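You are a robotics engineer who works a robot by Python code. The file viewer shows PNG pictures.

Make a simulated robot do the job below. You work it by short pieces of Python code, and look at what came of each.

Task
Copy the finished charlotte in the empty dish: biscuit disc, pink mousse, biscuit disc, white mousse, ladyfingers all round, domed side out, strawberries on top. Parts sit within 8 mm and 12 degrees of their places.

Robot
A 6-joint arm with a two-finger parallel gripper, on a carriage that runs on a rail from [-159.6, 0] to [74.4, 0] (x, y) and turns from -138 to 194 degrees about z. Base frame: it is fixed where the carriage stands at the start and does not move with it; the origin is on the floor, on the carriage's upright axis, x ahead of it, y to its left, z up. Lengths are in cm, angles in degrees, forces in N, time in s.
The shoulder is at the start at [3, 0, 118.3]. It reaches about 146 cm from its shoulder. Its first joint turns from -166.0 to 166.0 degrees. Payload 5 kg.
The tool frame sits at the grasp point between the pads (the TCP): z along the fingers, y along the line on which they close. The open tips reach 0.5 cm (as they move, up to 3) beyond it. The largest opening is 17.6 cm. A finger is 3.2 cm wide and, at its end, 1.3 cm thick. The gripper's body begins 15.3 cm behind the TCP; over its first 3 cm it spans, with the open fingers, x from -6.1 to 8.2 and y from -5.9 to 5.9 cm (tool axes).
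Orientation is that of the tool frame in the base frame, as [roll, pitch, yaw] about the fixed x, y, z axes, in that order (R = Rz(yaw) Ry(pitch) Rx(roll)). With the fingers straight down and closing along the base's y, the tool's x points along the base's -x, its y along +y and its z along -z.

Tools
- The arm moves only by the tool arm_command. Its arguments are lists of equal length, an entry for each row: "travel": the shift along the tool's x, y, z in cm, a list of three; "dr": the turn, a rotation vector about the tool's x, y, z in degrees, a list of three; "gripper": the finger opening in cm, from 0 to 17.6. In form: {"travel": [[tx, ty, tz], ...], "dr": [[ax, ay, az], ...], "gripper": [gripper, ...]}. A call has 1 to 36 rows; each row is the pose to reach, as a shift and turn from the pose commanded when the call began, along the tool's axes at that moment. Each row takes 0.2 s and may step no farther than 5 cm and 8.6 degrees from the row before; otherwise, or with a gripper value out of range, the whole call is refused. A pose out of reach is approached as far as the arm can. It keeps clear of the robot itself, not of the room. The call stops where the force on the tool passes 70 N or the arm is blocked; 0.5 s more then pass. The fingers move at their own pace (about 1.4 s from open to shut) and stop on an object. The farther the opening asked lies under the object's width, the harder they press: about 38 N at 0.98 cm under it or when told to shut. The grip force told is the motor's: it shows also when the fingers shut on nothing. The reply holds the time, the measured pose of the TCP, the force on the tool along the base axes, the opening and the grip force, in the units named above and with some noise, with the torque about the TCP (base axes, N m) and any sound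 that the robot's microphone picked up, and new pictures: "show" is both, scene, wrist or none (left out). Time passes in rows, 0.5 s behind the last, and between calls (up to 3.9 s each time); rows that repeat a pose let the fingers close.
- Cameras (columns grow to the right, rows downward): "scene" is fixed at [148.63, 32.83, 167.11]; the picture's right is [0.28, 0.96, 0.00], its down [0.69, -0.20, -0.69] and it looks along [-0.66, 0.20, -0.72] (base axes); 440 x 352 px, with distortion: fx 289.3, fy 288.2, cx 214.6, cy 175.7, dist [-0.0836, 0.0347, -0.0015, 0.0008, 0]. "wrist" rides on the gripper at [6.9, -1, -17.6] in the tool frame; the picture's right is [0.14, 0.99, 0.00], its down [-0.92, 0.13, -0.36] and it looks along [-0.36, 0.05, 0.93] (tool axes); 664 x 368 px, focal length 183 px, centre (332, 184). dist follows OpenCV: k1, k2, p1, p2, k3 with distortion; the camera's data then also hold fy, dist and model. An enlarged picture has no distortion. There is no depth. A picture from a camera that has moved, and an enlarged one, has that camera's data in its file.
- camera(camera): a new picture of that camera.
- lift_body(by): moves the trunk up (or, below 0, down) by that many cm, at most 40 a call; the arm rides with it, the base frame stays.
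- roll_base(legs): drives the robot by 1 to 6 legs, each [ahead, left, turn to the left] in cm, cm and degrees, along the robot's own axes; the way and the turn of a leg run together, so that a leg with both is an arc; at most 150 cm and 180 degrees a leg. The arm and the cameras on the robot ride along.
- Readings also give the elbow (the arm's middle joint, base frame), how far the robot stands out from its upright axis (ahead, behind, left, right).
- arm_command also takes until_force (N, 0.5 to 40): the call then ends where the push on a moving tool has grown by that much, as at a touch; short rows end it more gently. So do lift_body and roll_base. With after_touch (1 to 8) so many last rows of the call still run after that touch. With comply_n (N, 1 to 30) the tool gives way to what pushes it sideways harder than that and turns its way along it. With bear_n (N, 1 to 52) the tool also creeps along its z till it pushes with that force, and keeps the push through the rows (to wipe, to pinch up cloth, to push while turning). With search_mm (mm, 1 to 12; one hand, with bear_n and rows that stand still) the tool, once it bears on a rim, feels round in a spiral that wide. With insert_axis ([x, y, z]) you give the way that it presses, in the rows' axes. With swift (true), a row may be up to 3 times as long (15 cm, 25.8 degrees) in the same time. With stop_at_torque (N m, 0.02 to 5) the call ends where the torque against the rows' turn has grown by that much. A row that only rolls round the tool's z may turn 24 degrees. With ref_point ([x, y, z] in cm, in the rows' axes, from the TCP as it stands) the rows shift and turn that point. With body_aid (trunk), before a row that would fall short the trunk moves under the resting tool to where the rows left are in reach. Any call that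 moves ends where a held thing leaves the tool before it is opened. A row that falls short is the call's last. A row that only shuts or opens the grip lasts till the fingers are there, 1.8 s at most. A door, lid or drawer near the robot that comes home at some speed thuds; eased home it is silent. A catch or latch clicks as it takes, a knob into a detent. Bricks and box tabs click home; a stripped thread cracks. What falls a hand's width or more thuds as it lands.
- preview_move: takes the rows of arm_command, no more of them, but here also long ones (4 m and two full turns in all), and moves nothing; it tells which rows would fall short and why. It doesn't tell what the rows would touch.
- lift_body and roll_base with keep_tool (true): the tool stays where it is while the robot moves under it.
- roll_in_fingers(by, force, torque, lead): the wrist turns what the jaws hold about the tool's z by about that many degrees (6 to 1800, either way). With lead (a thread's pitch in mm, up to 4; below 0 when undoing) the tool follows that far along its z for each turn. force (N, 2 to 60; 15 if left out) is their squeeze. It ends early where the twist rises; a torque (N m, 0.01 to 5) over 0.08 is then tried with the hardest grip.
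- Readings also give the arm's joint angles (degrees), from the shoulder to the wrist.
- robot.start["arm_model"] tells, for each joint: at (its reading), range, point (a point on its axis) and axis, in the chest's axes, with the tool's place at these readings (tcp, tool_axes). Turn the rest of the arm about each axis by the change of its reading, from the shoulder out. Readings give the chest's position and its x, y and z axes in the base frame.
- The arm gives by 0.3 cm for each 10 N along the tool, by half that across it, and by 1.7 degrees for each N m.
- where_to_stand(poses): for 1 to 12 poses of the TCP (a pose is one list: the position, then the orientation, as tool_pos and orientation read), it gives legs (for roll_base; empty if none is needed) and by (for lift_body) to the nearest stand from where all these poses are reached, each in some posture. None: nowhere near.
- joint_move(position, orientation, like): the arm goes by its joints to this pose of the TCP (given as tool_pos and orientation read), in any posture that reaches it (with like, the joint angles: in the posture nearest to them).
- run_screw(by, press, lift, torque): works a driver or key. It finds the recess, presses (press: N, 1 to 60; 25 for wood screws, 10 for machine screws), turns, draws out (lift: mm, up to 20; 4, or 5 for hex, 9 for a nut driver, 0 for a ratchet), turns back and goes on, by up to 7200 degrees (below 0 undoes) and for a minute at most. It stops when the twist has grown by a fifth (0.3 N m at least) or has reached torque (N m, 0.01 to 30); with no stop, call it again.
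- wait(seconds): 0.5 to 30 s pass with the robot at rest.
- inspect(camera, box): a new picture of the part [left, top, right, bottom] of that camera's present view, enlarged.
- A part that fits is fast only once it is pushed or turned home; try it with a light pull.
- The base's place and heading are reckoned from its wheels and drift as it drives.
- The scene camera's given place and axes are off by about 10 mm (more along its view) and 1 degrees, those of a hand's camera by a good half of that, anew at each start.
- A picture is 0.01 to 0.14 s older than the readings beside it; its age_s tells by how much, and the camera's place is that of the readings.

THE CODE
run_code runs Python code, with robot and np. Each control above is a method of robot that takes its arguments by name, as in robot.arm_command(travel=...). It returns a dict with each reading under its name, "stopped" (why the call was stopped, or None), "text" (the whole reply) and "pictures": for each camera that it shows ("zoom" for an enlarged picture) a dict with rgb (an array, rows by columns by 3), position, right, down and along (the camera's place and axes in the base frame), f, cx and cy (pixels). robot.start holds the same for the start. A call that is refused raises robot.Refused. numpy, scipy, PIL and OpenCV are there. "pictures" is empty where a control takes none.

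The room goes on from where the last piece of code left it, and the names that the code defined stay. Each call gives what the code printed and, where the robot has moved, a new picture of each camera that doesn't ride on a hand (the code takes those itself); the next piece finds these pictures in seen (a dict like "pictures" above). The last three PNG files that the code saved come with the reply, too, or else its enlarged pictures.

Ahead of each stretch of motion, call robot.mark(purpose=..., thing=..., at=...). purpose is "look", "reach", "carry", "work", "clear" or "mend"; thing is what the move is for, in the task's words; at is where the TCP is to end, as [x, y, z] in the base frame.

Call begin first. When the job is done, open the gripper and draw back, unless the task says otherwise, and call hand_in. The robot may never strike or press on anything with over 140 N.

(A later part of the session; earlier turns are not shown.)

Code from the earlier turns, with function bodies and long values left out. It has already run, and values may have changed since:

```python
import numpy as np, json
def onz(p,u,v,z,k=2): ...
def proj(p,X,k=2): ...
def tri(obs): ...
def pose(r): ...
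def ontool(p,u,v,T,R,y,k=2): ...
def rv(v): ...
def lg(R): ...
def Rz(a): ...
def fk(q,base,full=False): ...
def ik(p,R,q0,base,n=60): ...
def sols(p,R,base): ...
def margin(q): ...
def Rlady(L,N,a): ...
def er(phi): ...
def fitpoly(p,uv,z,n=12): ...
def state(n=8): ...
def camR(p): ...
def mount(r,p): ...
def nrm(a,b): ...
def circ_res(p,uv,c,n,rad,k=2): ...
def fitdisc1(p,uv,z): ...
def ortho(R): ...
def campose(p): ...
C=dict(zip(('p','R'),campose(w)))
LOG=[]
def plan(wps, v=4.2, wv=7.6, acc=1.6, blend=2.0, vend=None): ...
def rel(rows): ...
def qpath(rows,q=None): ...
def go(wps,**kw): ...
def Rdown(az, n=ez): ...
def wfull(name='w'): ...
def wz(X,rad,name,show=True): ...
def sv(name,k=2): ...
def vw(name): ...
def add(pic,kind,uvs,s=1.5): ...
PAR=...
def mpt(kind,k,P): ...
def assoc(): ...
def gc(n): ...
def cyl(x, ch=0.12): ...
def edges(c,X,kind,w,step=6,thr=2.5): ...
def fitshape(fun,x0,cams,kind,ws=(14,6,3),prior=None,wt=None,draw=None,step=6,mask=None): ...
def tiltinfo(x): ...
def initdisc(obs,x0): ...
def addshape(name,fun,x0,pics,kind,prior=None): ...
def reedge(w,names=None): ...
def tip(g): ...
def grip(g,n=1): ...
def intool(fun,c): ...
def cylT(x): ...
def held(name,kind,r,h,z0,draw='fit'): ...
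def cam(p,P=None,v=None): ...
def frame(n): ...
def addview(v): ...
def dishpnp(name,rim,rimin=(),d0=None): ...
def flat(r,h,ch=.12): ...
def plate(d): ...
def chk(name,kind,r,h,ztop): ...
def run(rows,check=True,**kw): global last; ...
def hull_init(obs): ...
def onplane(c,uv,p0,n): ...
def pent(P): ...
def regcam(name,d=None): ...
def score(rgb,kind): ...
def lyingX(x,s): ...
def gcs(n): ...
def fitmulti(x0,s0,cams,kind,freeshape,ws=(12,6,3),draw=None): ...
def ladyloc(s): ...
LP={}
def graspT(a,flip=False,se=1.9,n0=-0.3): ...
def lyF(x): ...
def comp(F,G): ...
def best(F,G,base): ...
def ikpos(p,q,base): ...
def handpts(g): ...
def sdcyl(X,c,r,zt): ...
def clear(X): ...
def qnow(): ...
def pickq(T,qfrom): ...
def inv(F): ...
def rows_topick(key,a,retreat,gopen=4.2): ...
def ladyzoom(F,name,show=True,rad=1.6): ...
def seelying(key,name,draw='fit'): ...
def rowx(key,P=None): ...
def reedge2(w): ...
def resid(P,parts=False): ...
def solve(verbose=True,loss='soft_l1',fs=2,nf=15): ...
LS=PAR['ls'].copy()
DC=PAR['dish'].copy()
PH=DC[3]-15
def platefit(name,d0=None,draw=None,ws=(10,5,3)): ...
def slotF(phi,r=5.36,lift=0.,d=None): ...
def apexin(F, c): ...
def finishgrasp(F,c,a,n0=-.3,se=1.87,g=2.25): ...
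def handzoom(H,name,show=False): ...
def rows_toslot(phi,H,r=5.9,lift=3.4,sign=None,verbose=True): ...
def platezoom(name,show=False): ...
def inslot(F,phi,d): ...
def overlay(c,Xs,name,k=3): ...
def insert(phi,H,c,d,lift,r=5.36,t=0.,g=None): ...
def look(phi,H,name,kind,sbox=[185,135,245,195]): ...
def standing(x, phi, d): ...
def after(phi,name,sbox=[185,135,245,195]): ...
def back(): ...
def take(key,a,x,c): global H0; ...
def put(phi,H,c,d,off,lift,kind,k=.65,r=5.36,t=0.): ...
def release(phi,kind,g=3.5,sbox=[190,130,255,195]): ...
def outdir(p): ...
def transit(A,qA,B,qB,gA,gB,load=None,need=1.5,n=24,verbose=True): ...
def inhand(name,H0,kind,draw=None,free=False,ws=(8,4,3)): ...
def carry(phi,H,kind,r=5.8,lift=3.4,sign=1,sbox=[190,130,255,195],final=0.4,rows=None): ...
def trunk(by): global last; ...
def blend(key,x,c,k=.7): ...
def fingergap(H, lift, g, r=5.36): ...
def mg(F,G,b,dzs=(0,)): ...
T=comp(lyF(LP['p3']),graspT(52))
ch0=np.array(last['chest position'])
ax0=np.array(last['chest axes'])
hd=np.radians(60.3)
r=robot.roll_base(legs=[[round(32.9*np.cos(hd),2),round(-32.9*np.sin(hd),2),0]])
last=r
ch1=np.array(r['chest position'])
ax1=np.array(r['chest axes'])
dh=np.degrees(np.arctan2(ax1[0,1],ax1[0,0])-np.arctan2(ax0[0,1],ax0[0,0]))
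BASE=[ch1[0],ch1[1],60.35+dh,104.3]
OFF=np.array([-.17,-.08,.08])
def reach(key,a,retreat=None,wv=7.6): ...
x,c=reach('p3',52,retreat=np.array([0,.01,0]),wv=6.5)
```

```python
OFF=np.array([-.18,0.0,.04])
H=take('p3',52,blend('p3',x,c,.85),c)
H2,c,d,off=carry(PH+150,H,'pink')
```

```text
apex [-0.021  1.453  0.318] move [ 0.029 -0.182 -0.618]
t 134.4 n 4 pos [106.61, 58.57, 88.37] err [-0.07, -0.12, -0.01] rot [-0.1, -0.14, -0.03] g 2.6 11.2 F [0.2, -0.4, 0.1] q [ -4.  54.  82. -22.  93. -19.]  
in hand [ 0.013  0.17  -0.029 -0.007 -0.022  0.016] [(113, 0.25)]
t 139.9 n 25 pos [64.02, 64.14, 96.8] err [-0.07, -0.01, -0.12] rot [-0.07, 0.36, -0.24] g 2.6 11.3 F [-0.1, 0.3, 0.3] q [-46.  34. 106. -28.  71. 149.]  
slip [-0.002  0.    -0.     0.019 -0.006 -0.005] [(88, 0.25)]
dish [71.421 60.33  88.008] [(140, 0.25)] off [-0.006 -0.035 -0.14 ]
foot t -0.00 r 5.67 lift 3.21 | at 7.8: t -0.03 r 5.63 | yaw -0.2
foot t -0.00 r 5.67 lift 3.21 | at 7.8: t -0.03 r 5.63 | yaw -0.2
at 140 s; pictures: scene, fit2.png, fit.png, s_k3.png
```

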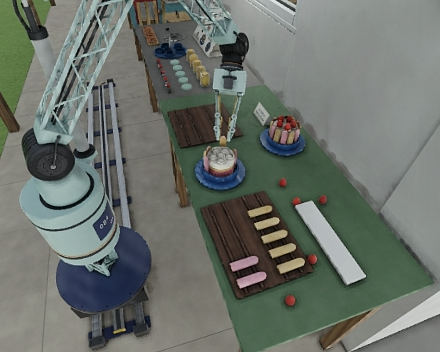

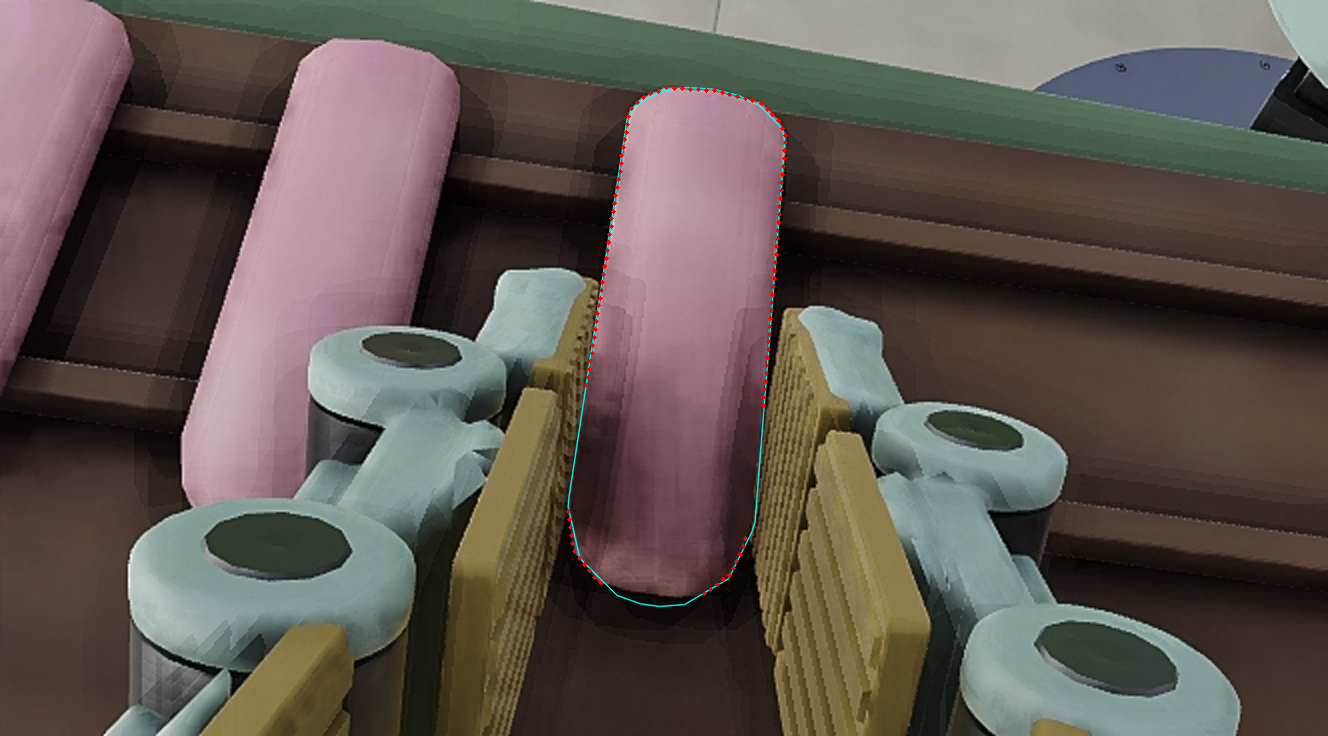

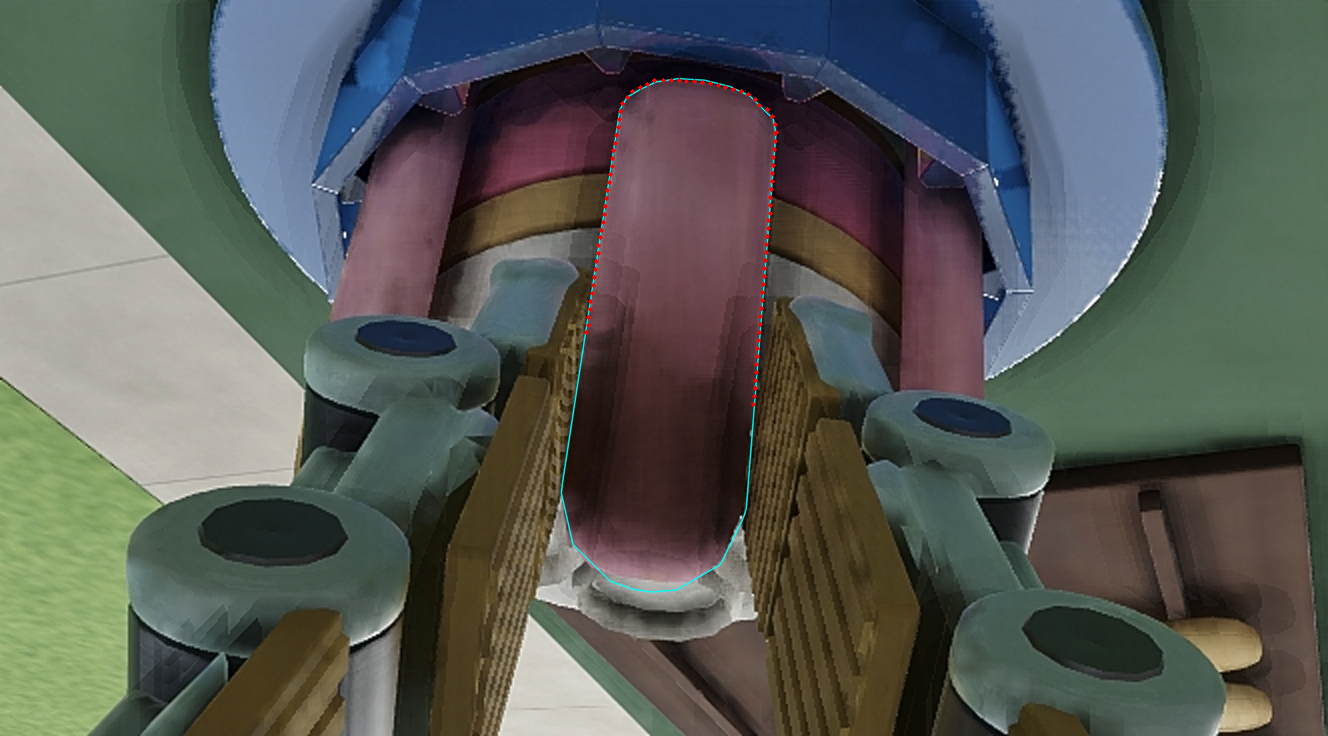

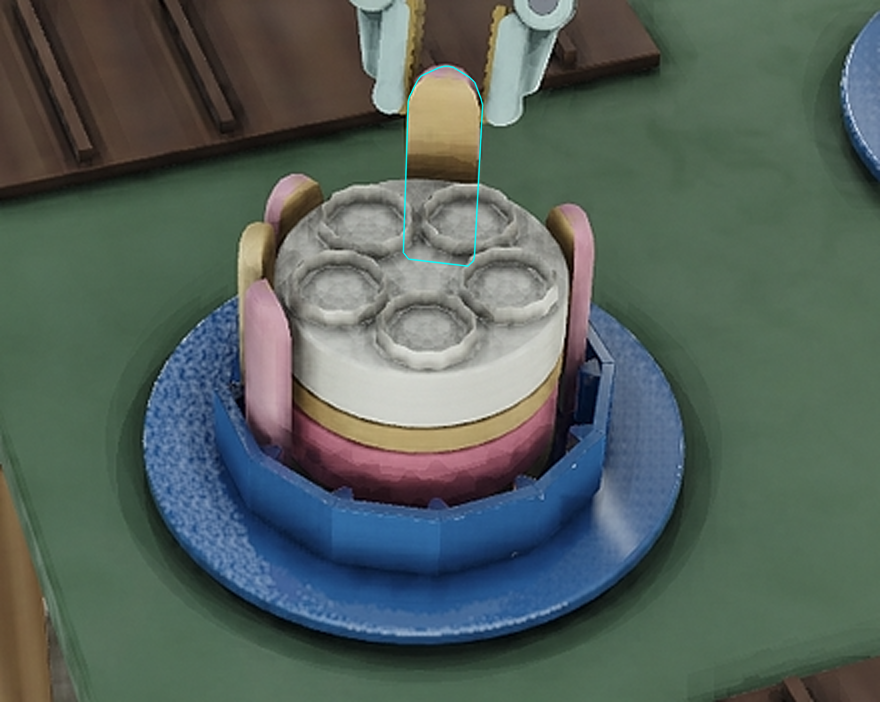

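```python
OFF=np.array([-.12,-.06,-.03])
if put(PH+150,H,c,d,off,.35,'pink',r=5.39):release(PH+150,'pink')
```

```text
t 142.0 n 9 pos [64.26, 64.0, 94.13] err [0.01, 0.11, 0.06] rot [-0.18, 0.25, -0.24] g 2.6 11.2 F [-0.7, -0.1, 0.1] q [-46.  35. 107. -29.  68. 151.]  
foot t -0.05 r 5.46 lift 0.46 | at 7.8: t -0.08 r 5.44 | yaw -0.2 off [-0.106  0.044  0.003]
t 142.8 n 1 pos [64.31, 63.98, 94.15] err [0.12, 0.23, 0.1] rot [-0.13, 0.36, -0.18] g 3.43 0.0 F [-0.5, -0.1, -0.1] q [-46.  35. 107. -29.  68. 151.]  
off [-0.044  0.036  0.024]
at 143 s; pictures: scene, ov.png, s_tmp.png
```

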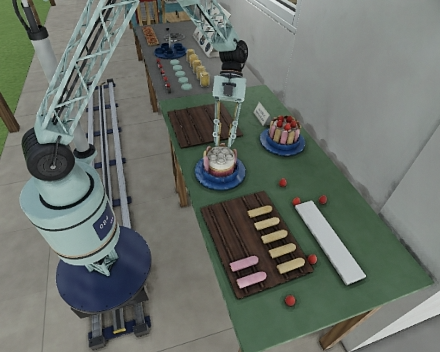

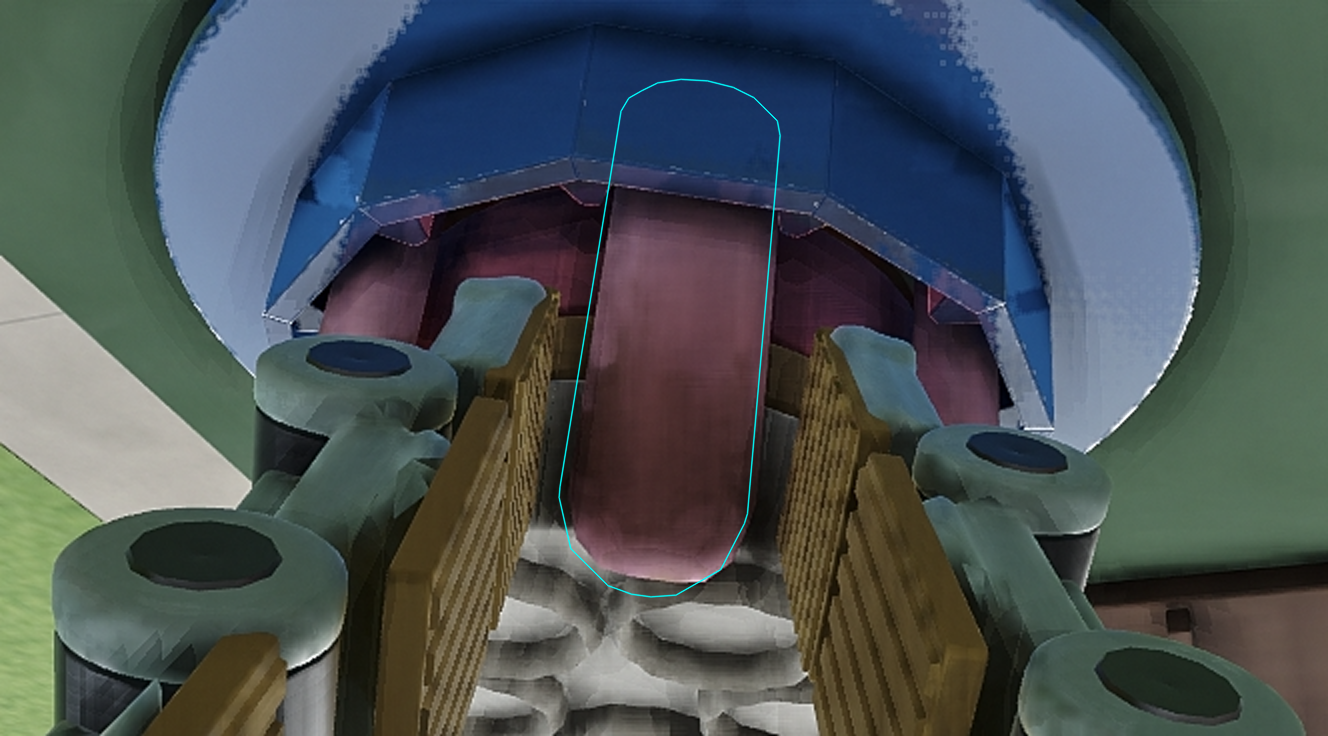

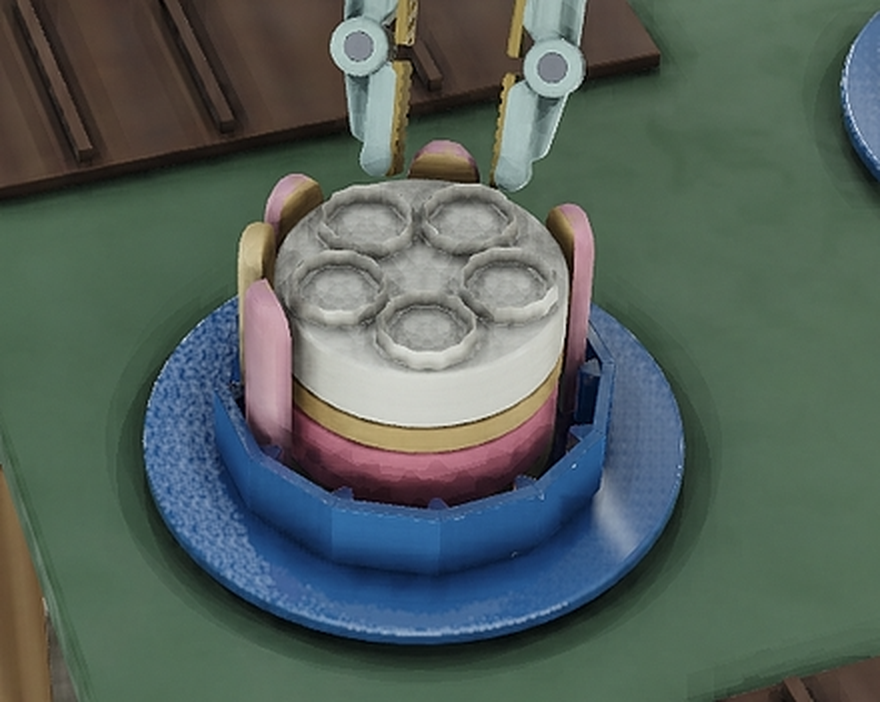

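```python
OFF=np.array([-.12,-.03,.02])
_plan=plan
def plan(wps,**k):
    if k.get('vend')==.6:k['vend']=.42
    return _plan(wps,**k)
x,c=reach('p4',52);assert np.abs(x-LP['p4'])[:3].max()<.6
H=take('p4',52,blend('p4',x,c,.55),c)
H2,c,d,off=carry(PH+30,H,'pink')
```

```text
path 53 (np.float64(6.0), 4, 0) clear 2.2
t 148.5 n 27 pos [111.89, 59.01, 89.05] err [-0.08, -0.08, 0.01] rot [-0.11, 0.19, -0.07] g 4.16 0.0 F [0.1, -0.2, -0.9] q [ -1.  55.  77. -24.  95. -23.]  
seen [112.369  50.278  85.466   2.545] [(153, 0.26)] vs expected [ 0.135 -0.059 -0.048  0.15 ]
apex [-0.115  1.634  0.429] move [ 0.115  0.003 -0.729]
t 149.9 n 4 pos [112.08, 58.99, 88.25] err [-0.07, -0.01, -0.06] rot [-0.11, 0.14, -0.07] g 2.58 10.6 F [-0.2, 0.0, 0.9] q [ -1.  56.  76. -24.  95. -22.]  
in hand [ 0.03  -0.016  0.141 -0.008 -0.017  0.047] [(112, 0.25)]
t 155.4 n 26 pos [78.72, 65.19, 97.16] err [0.12, 0.01, -0.01] rot [0.14, -0.1, 0.12] g 2.58 10.5 F [0.4, 0.2, -0.7] q [  -8.   37.   97.   21.   79. -156.]  
slip [-0.007  0.    -0.     3.741 -0.014  0.075] [(85, 0.3)]
dish [71.722 60.365 88.023] [(139, 0.25)] off [-0.112 -0.047 -0.047]
foot t -0.02 r 5.82 lift 3.33 | at 7.8: t -0.02 r 5.80 | yaw 0.1
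foot t -0.01 r 5.35 lift 3.35 | at 7.8: t -0.03 r 5.84 | yaw 0.1
at 155 s; pictures: scene, fit2.png, fit.png, s_k3.png
```

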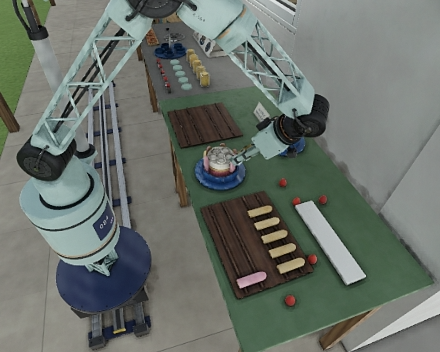

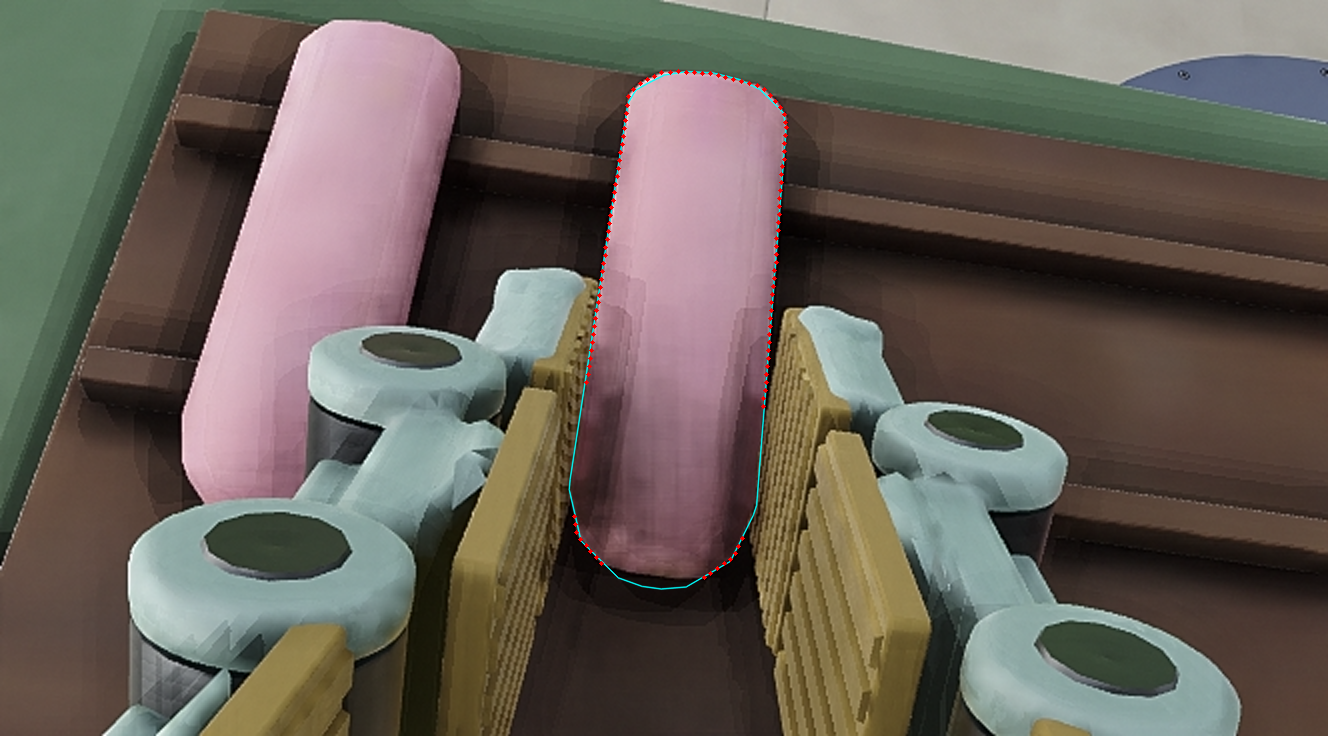

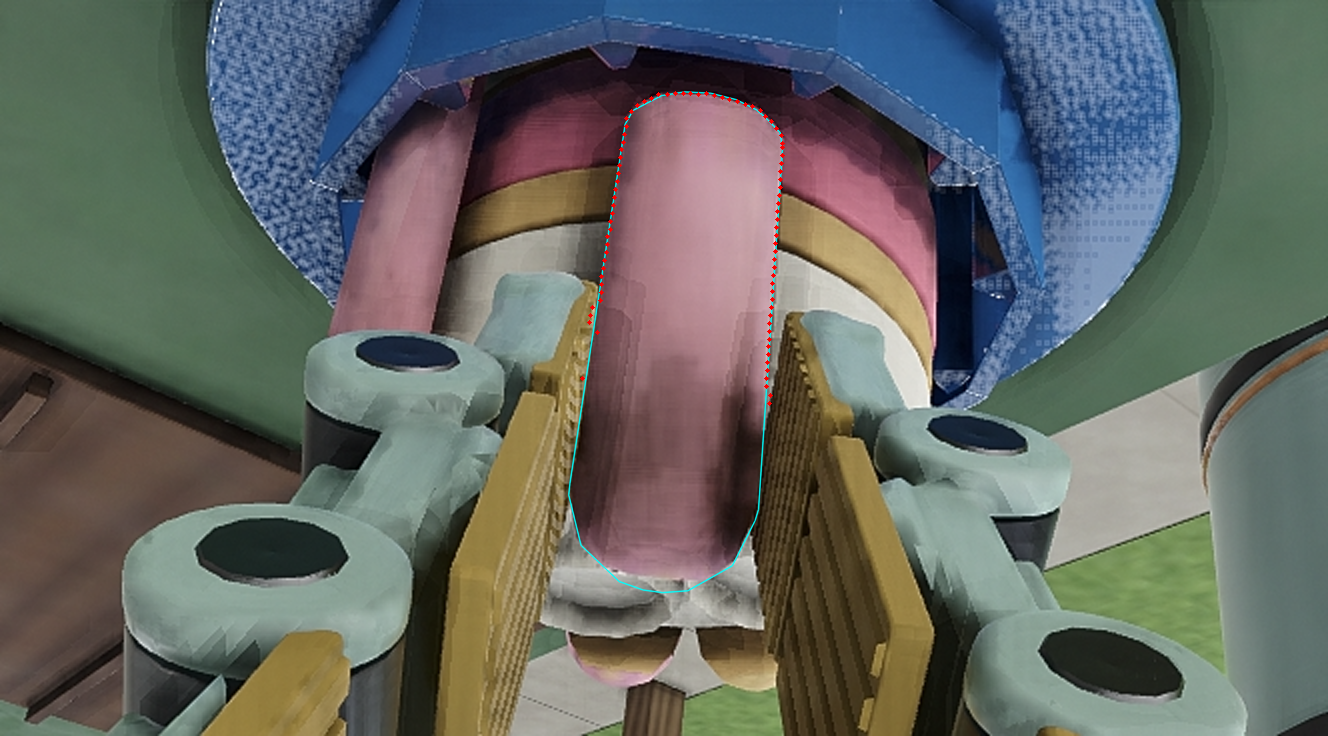

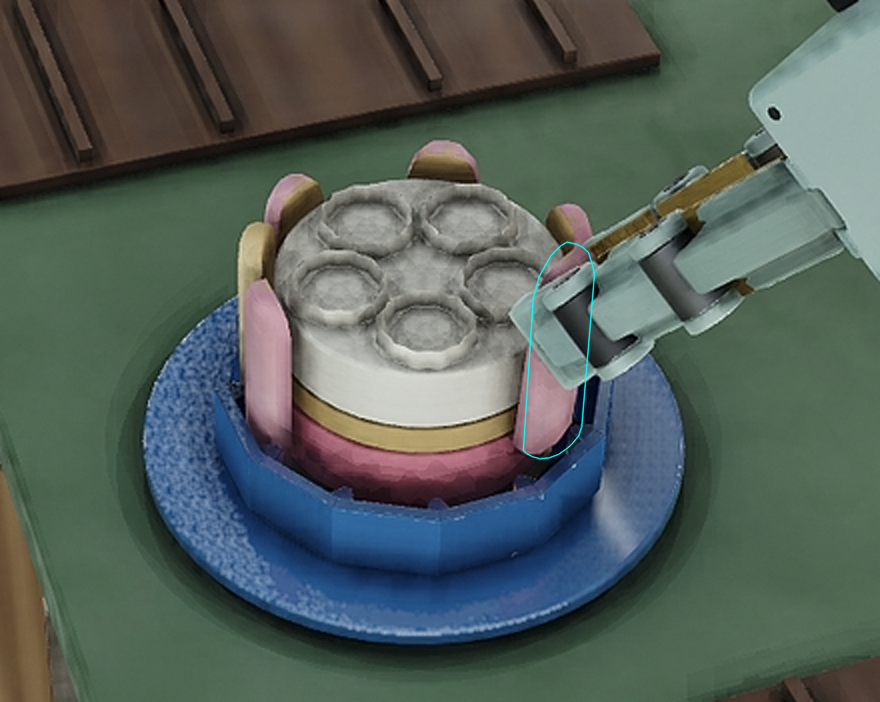

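```python
cs=regcam('s_k3');F=comp((c['T']+DC[:3]-d,c['R']),H2)
overlay(cs,[F[0]+ladyloc(LS)@F[1].T],'ov',3)
def stackchk(name='s_k3'):
    x,info=fitshape(flat(5.18,2.6),[71.53,60.39,92.9],[regcam(name)],'min',ws=(5,3),prior=lambda x:(x[2:]-(DC[2]+4.95))*300);print('white vs dish',x-DC[:3],info)
stackchk();stackchk('s_stack')
```

```text
white vs dish [0.034 0.091 4.95 ] [(59, 0.23)]
white vs dish [0.015 0.074 4.95 ] [(87, 0.21)]
at 155 s; pictures: ov.png
```

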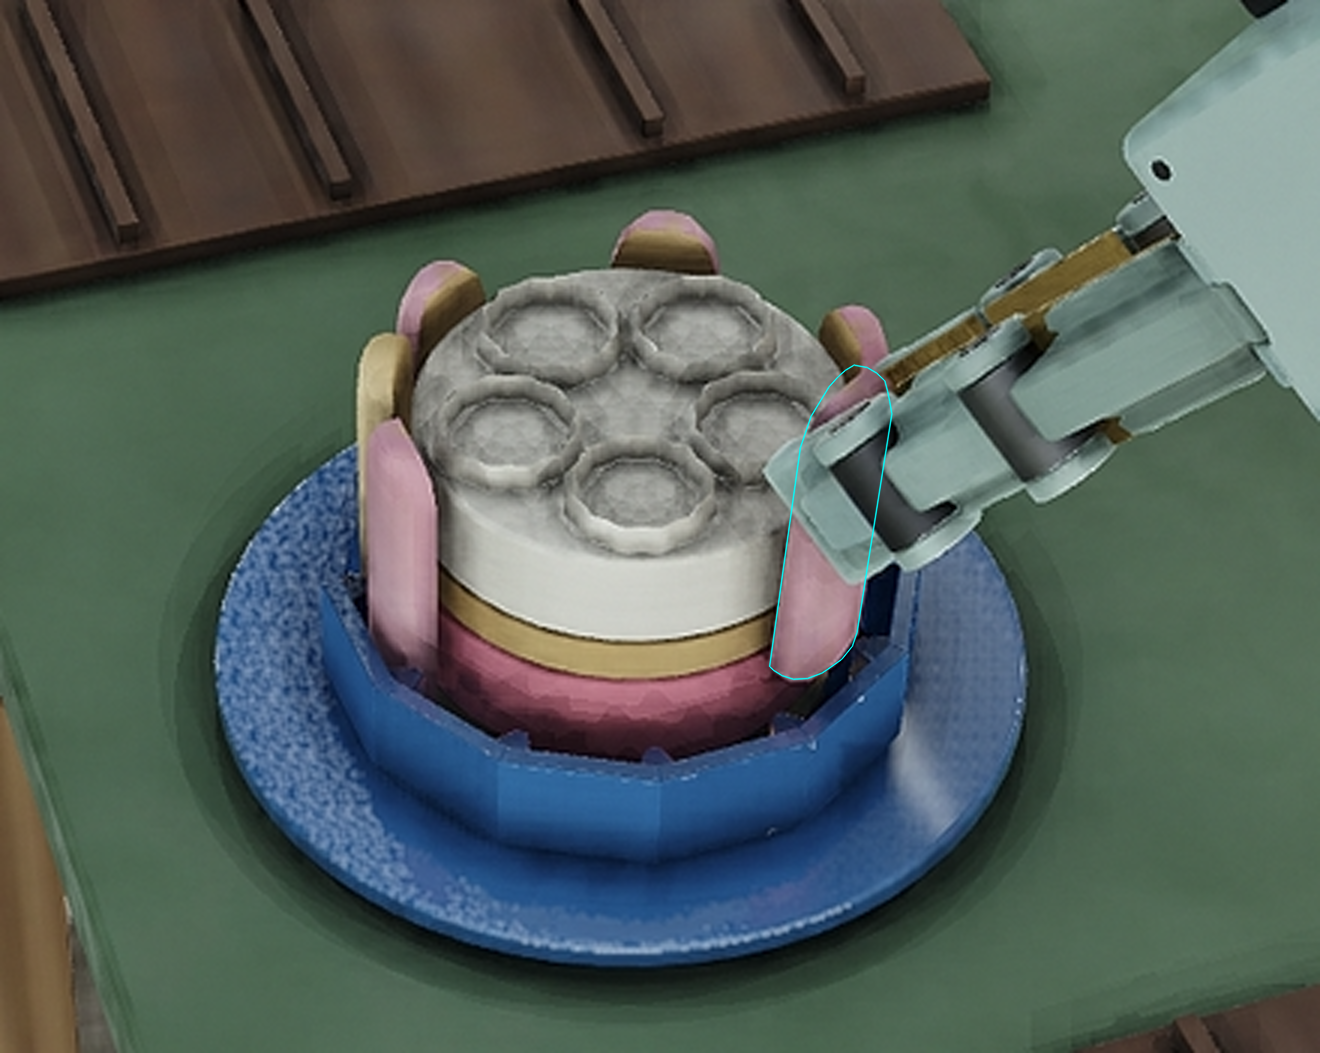

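```python
if put(PH+30,H2,c,d,off,.5,'pink',k=.6,r=5.38):release(PH+30,'pink')
```

```text
t 157.5 n 9 pos [78.16, 64.73, 94.61] err [0.04, 0.03, 0.1] rot [0.07, 0.18, -0.21] g 2.58 10.2 F [-0.4, -0.3, 0.0] q [  -9.   37.  100.   20.   73. -156.]  
foot t -0.04 r 5.31 lift 0.58 | at 7.8: t -0.06 r 5.35 | yaw -0.3 off [-0.097 -0.118  0.051]
t 158.3 n 1 pos [78.16, 64.73, 94.61] err [0.04, 0.04, 0.12] rot [0.1, 0.16, -0.23] g 3.42 0.1 F [0.0, -0.3, 0.6] q [  -9.   37.  100.   20.   73. -156.]  
off [-0.085 -0.127  0.065]
at 159 s; pictures: scene, ov.png, s_tmp.png
```

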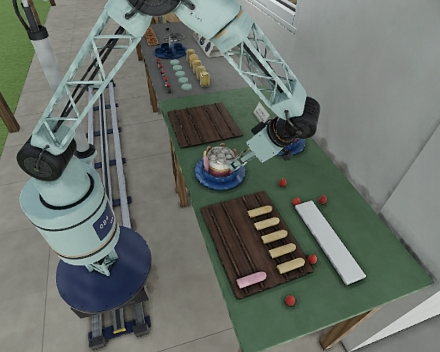

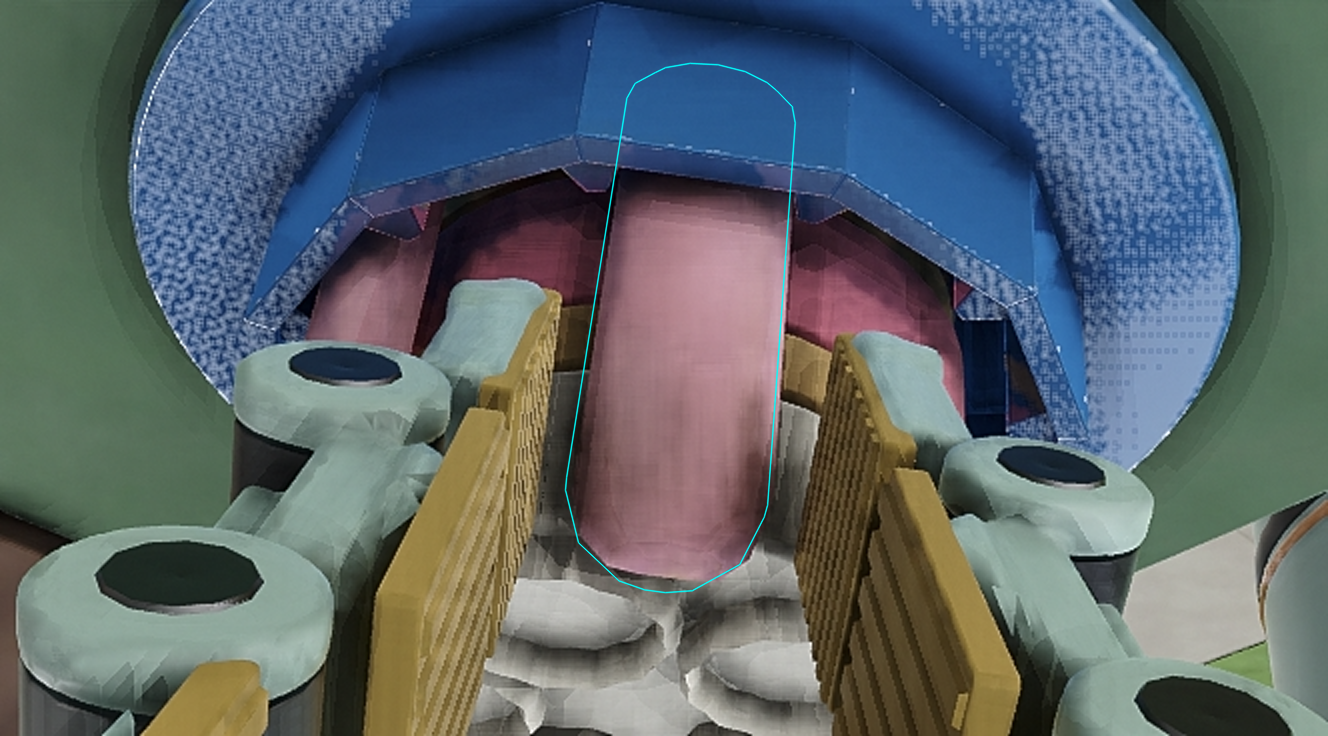

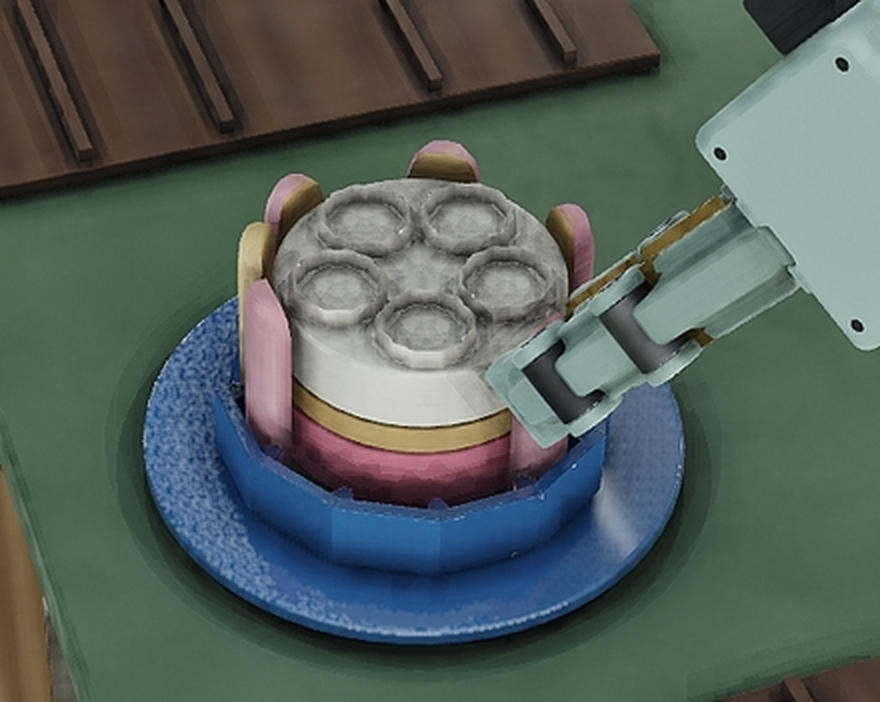

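```python
OFF=np.array([-.13,-.05,.0])
finishgrasp.__defaults__=(-.28,1.87,2.15)
x,c=reach('p5',52);assert np.abs(x-LP['p5'])[:3].max()<.6
H=take('p5',52,blend('p5',x,c,.55),c)
H2,c,d,off=carry(PH+330,H,'pink',r=6.0)
```

```text
path 39 (np.float64(1.5), 0, 0) clear 1.9
t 164.3 n 26 pos [117.39, 59.39, 88.9] err [0.09, 0.03, 0.05] rot [0.03, 0.01, -0.03] g 4.16 0.1 F [-0.1, 0.0, -0.3] q [  2.  58.  71. -26.  98. -26.]  
seen [117.832  50.538  85.606   2.415] [(152, 0.23)] vs expected [ 0.032 -0.157  0.038  0.02 ]
apex [-0.023  1.576  0.379] move [ 0.026 -0.074 -0.659]
t 165.7 n 4 pos [117.47, 59.19, 88.12] err [-0.04, 0.01, -0.16] rot [0.09, 0.09, -0.05] g 2.6 14.4 F [0.0, -0.8, 0.7] q [  2.  58.  71. -26.  97. -26.]  
in hand [ 0.066 -0.094  0.181 -0.003 -0.018  0.322] [(112, 0.54)]
t 170.4 n 22 pos [79.19, 56.34, 97.21] err [0.05, -0.14, -0.14] rot [0.17, -0.06, -0.15] g 2.6 14.4 F [-0.2, -0.6, 0.2] q [   6.   22.  130.   53.   50. -142.]  
slip [-0.006 -0.    -0.    -0.025 -0.034 -0.009] [(93, 0.5)]
dish [71.742 60.355 87.959] [(139, 0.26)] off [-0.202 -0.186 -0.11 ]
foot t -0.12 r 5.99 lift 3.29 | at 7.8: t -0.14 r 6.00 | yaw -0.2
foot t -0.13 r 6.00 lift 3.29 | at 7.8: t -0.15 r 6.00 | yaw -0.2
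at 170 s; pictures: scene, fit2.png, fit.png, s_k3.png
```

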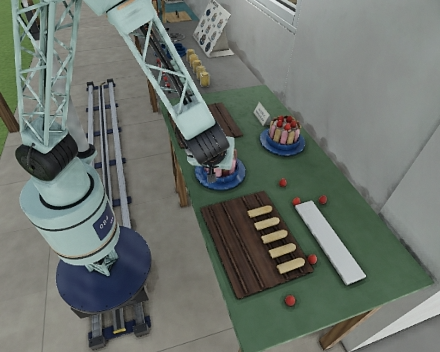

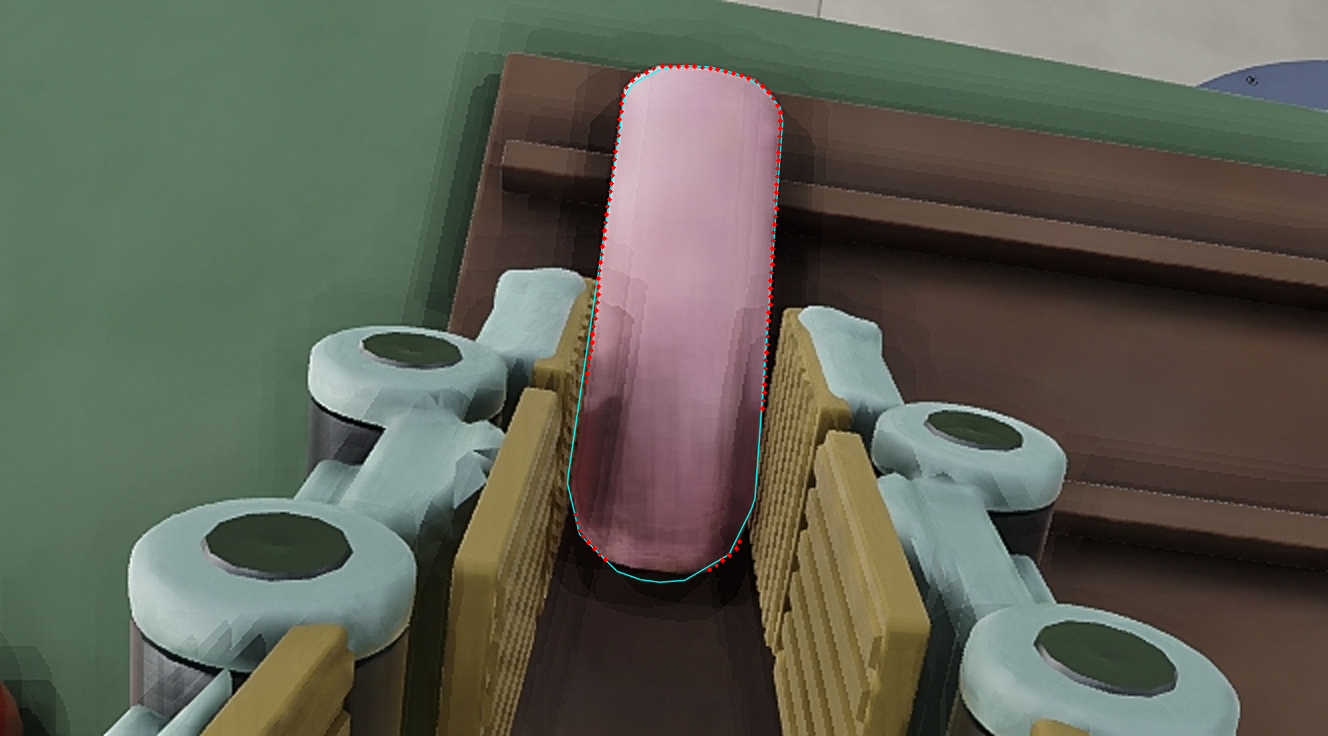

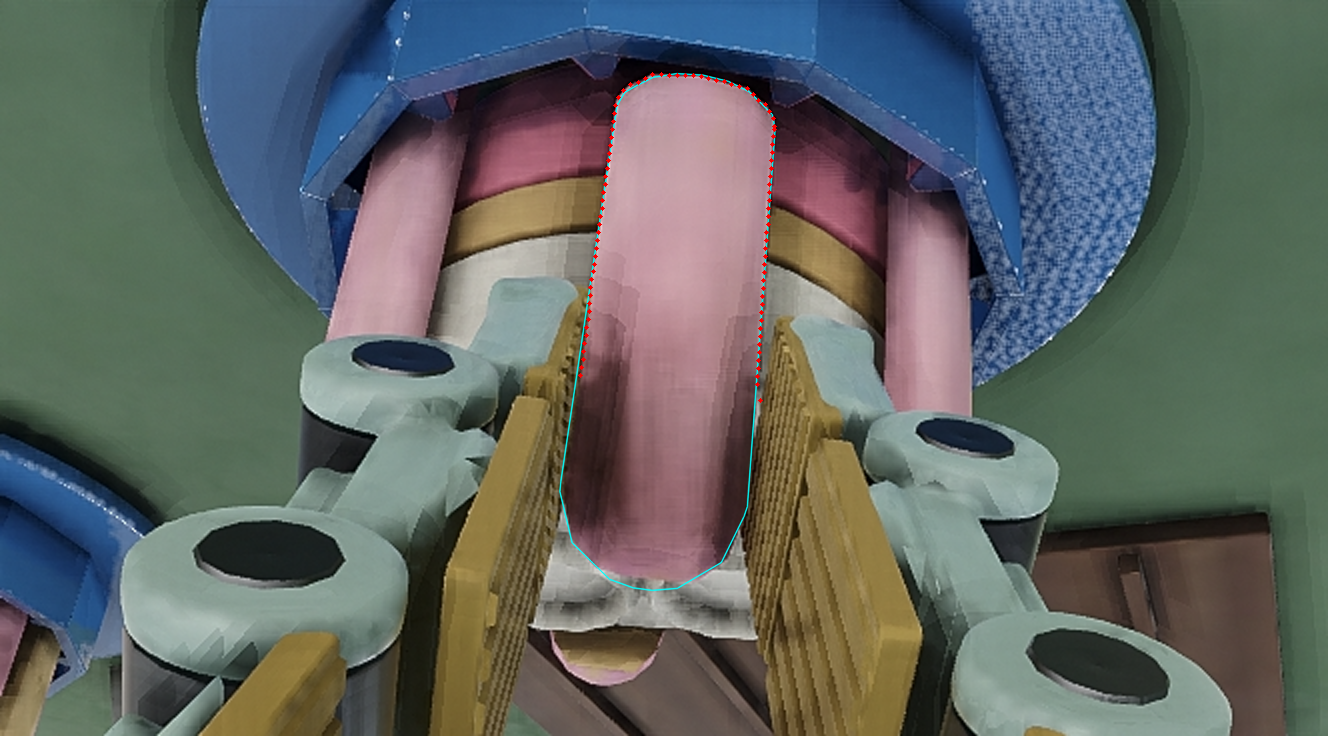

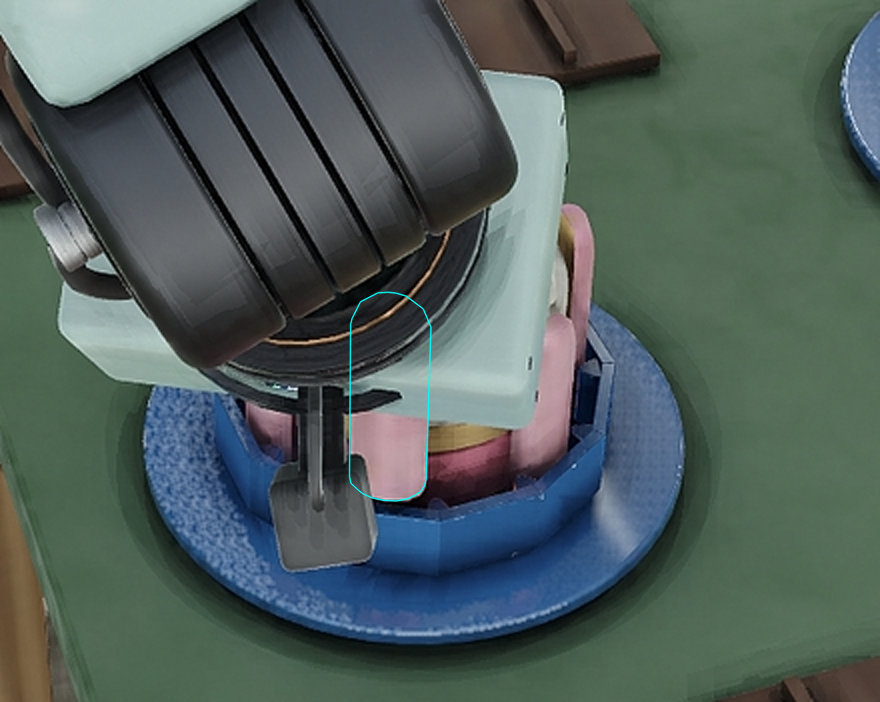

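```python
if put(PH+330,H2,c,d,off,.5,'pink',k=.7,r=5.38):release(PH+330,'pink')
```

```text
t 172.4 n 10 pos [78.87, 56.97, 96.26] err [-0.04, 0.03, 1.68] rot [0.1, -0.09, -0.2] g 2.6 14.4 F [-0.9, -0.2, -0.3] q [   5.   23.  130.   54.   49. -143.] stopped in row 7: the force on the tool changed by as much as was asked; the commanded pose now lies on the row's line, as far along as the tool got 
cmd now [78.782 56.836 96.123]
foot t 0.11 r 5.36 lift 2.29 | at 7.8: t 0.09 r 5.35 | yaw -0.2 off [-0.159 -0.031  0.043]
at 172 s; pictures: scene, 469_zoom.png
```

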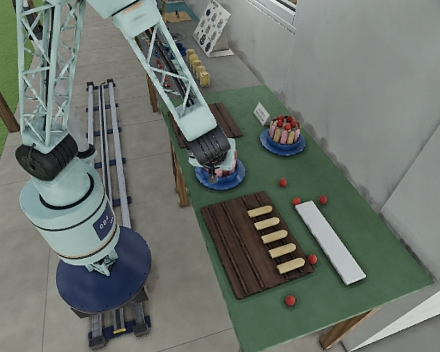

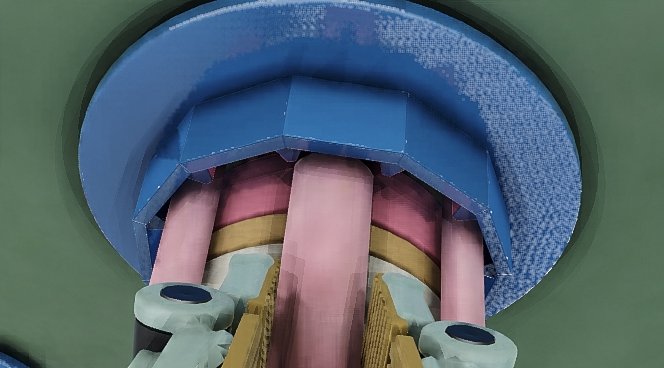

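```python
print(last['text'])
handzoom(H,'k6');H3,x,info=inhand('k6',H2,'pink',draw='fit',free=True,ws=(5,3));print(x,info)
d,info=platefit('k4_pl');c=gc('k6');print(inslot(comp((c['T'],c['R']),H3),PH+330,d))
F=comp((c['T'],c['R']),H2);p=wz(F[0]+F[1]@[0,.5,.5],2.6,'k7')
c7=gc('k7');overlay(c7,[F[0]+ladyloc(LS)@F[1].T,np.array([mpt('rimin',k,dict(PAR,dish=np.r_[d,DC[3]])) for k in range(12)])],'ov',2)
```

```text
time_s: 172.4
tool_pos: [78.87, 56.97, 96.26]
orientation: [179.7, 38.2, -26.6]
ft_force: [-0.9, -0.2, -0.3]
moment: [0.02, 0.02, 0.01]
grip_width: 2.6
finger_force: 14.4
joint angles: [4.8, 23.1, 0.0, 129.9, 54.4, 48.6, -142.8]
elbow: [82.73, 27.17, 162.52]
joints allow a turn about the tool's z of: [310.0, -30.0]
trunk travel left (down, up): [-1.0, 34.0]
robot x, y, heading: [64.6, -0.15, 60.5]
stands out: [64.9, 134.2, 221.3, 35.2]
chest position: [64.55, 0.01, 104.19]
chest axes: [[0.4958, 0.8685, 0.0], [-0.8685, 0.4958, 0.0], [0.0, 0.0, 1.0]]
stopped in row 7: the force on the tool changed by as much as was asked; the commanded pose now lies on the row's line, as far along as the tool got
[-0.009  0.    -0.001  0.662 -0.039  0.003] [(94, 0.37)]
foot t 0.10 r 5.27 lift 2.30 | at 7.8: t 0.08 r 5.35 | yaw -0.3
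at 172 s; pictures: fit.png, k7.png, ov.png
```

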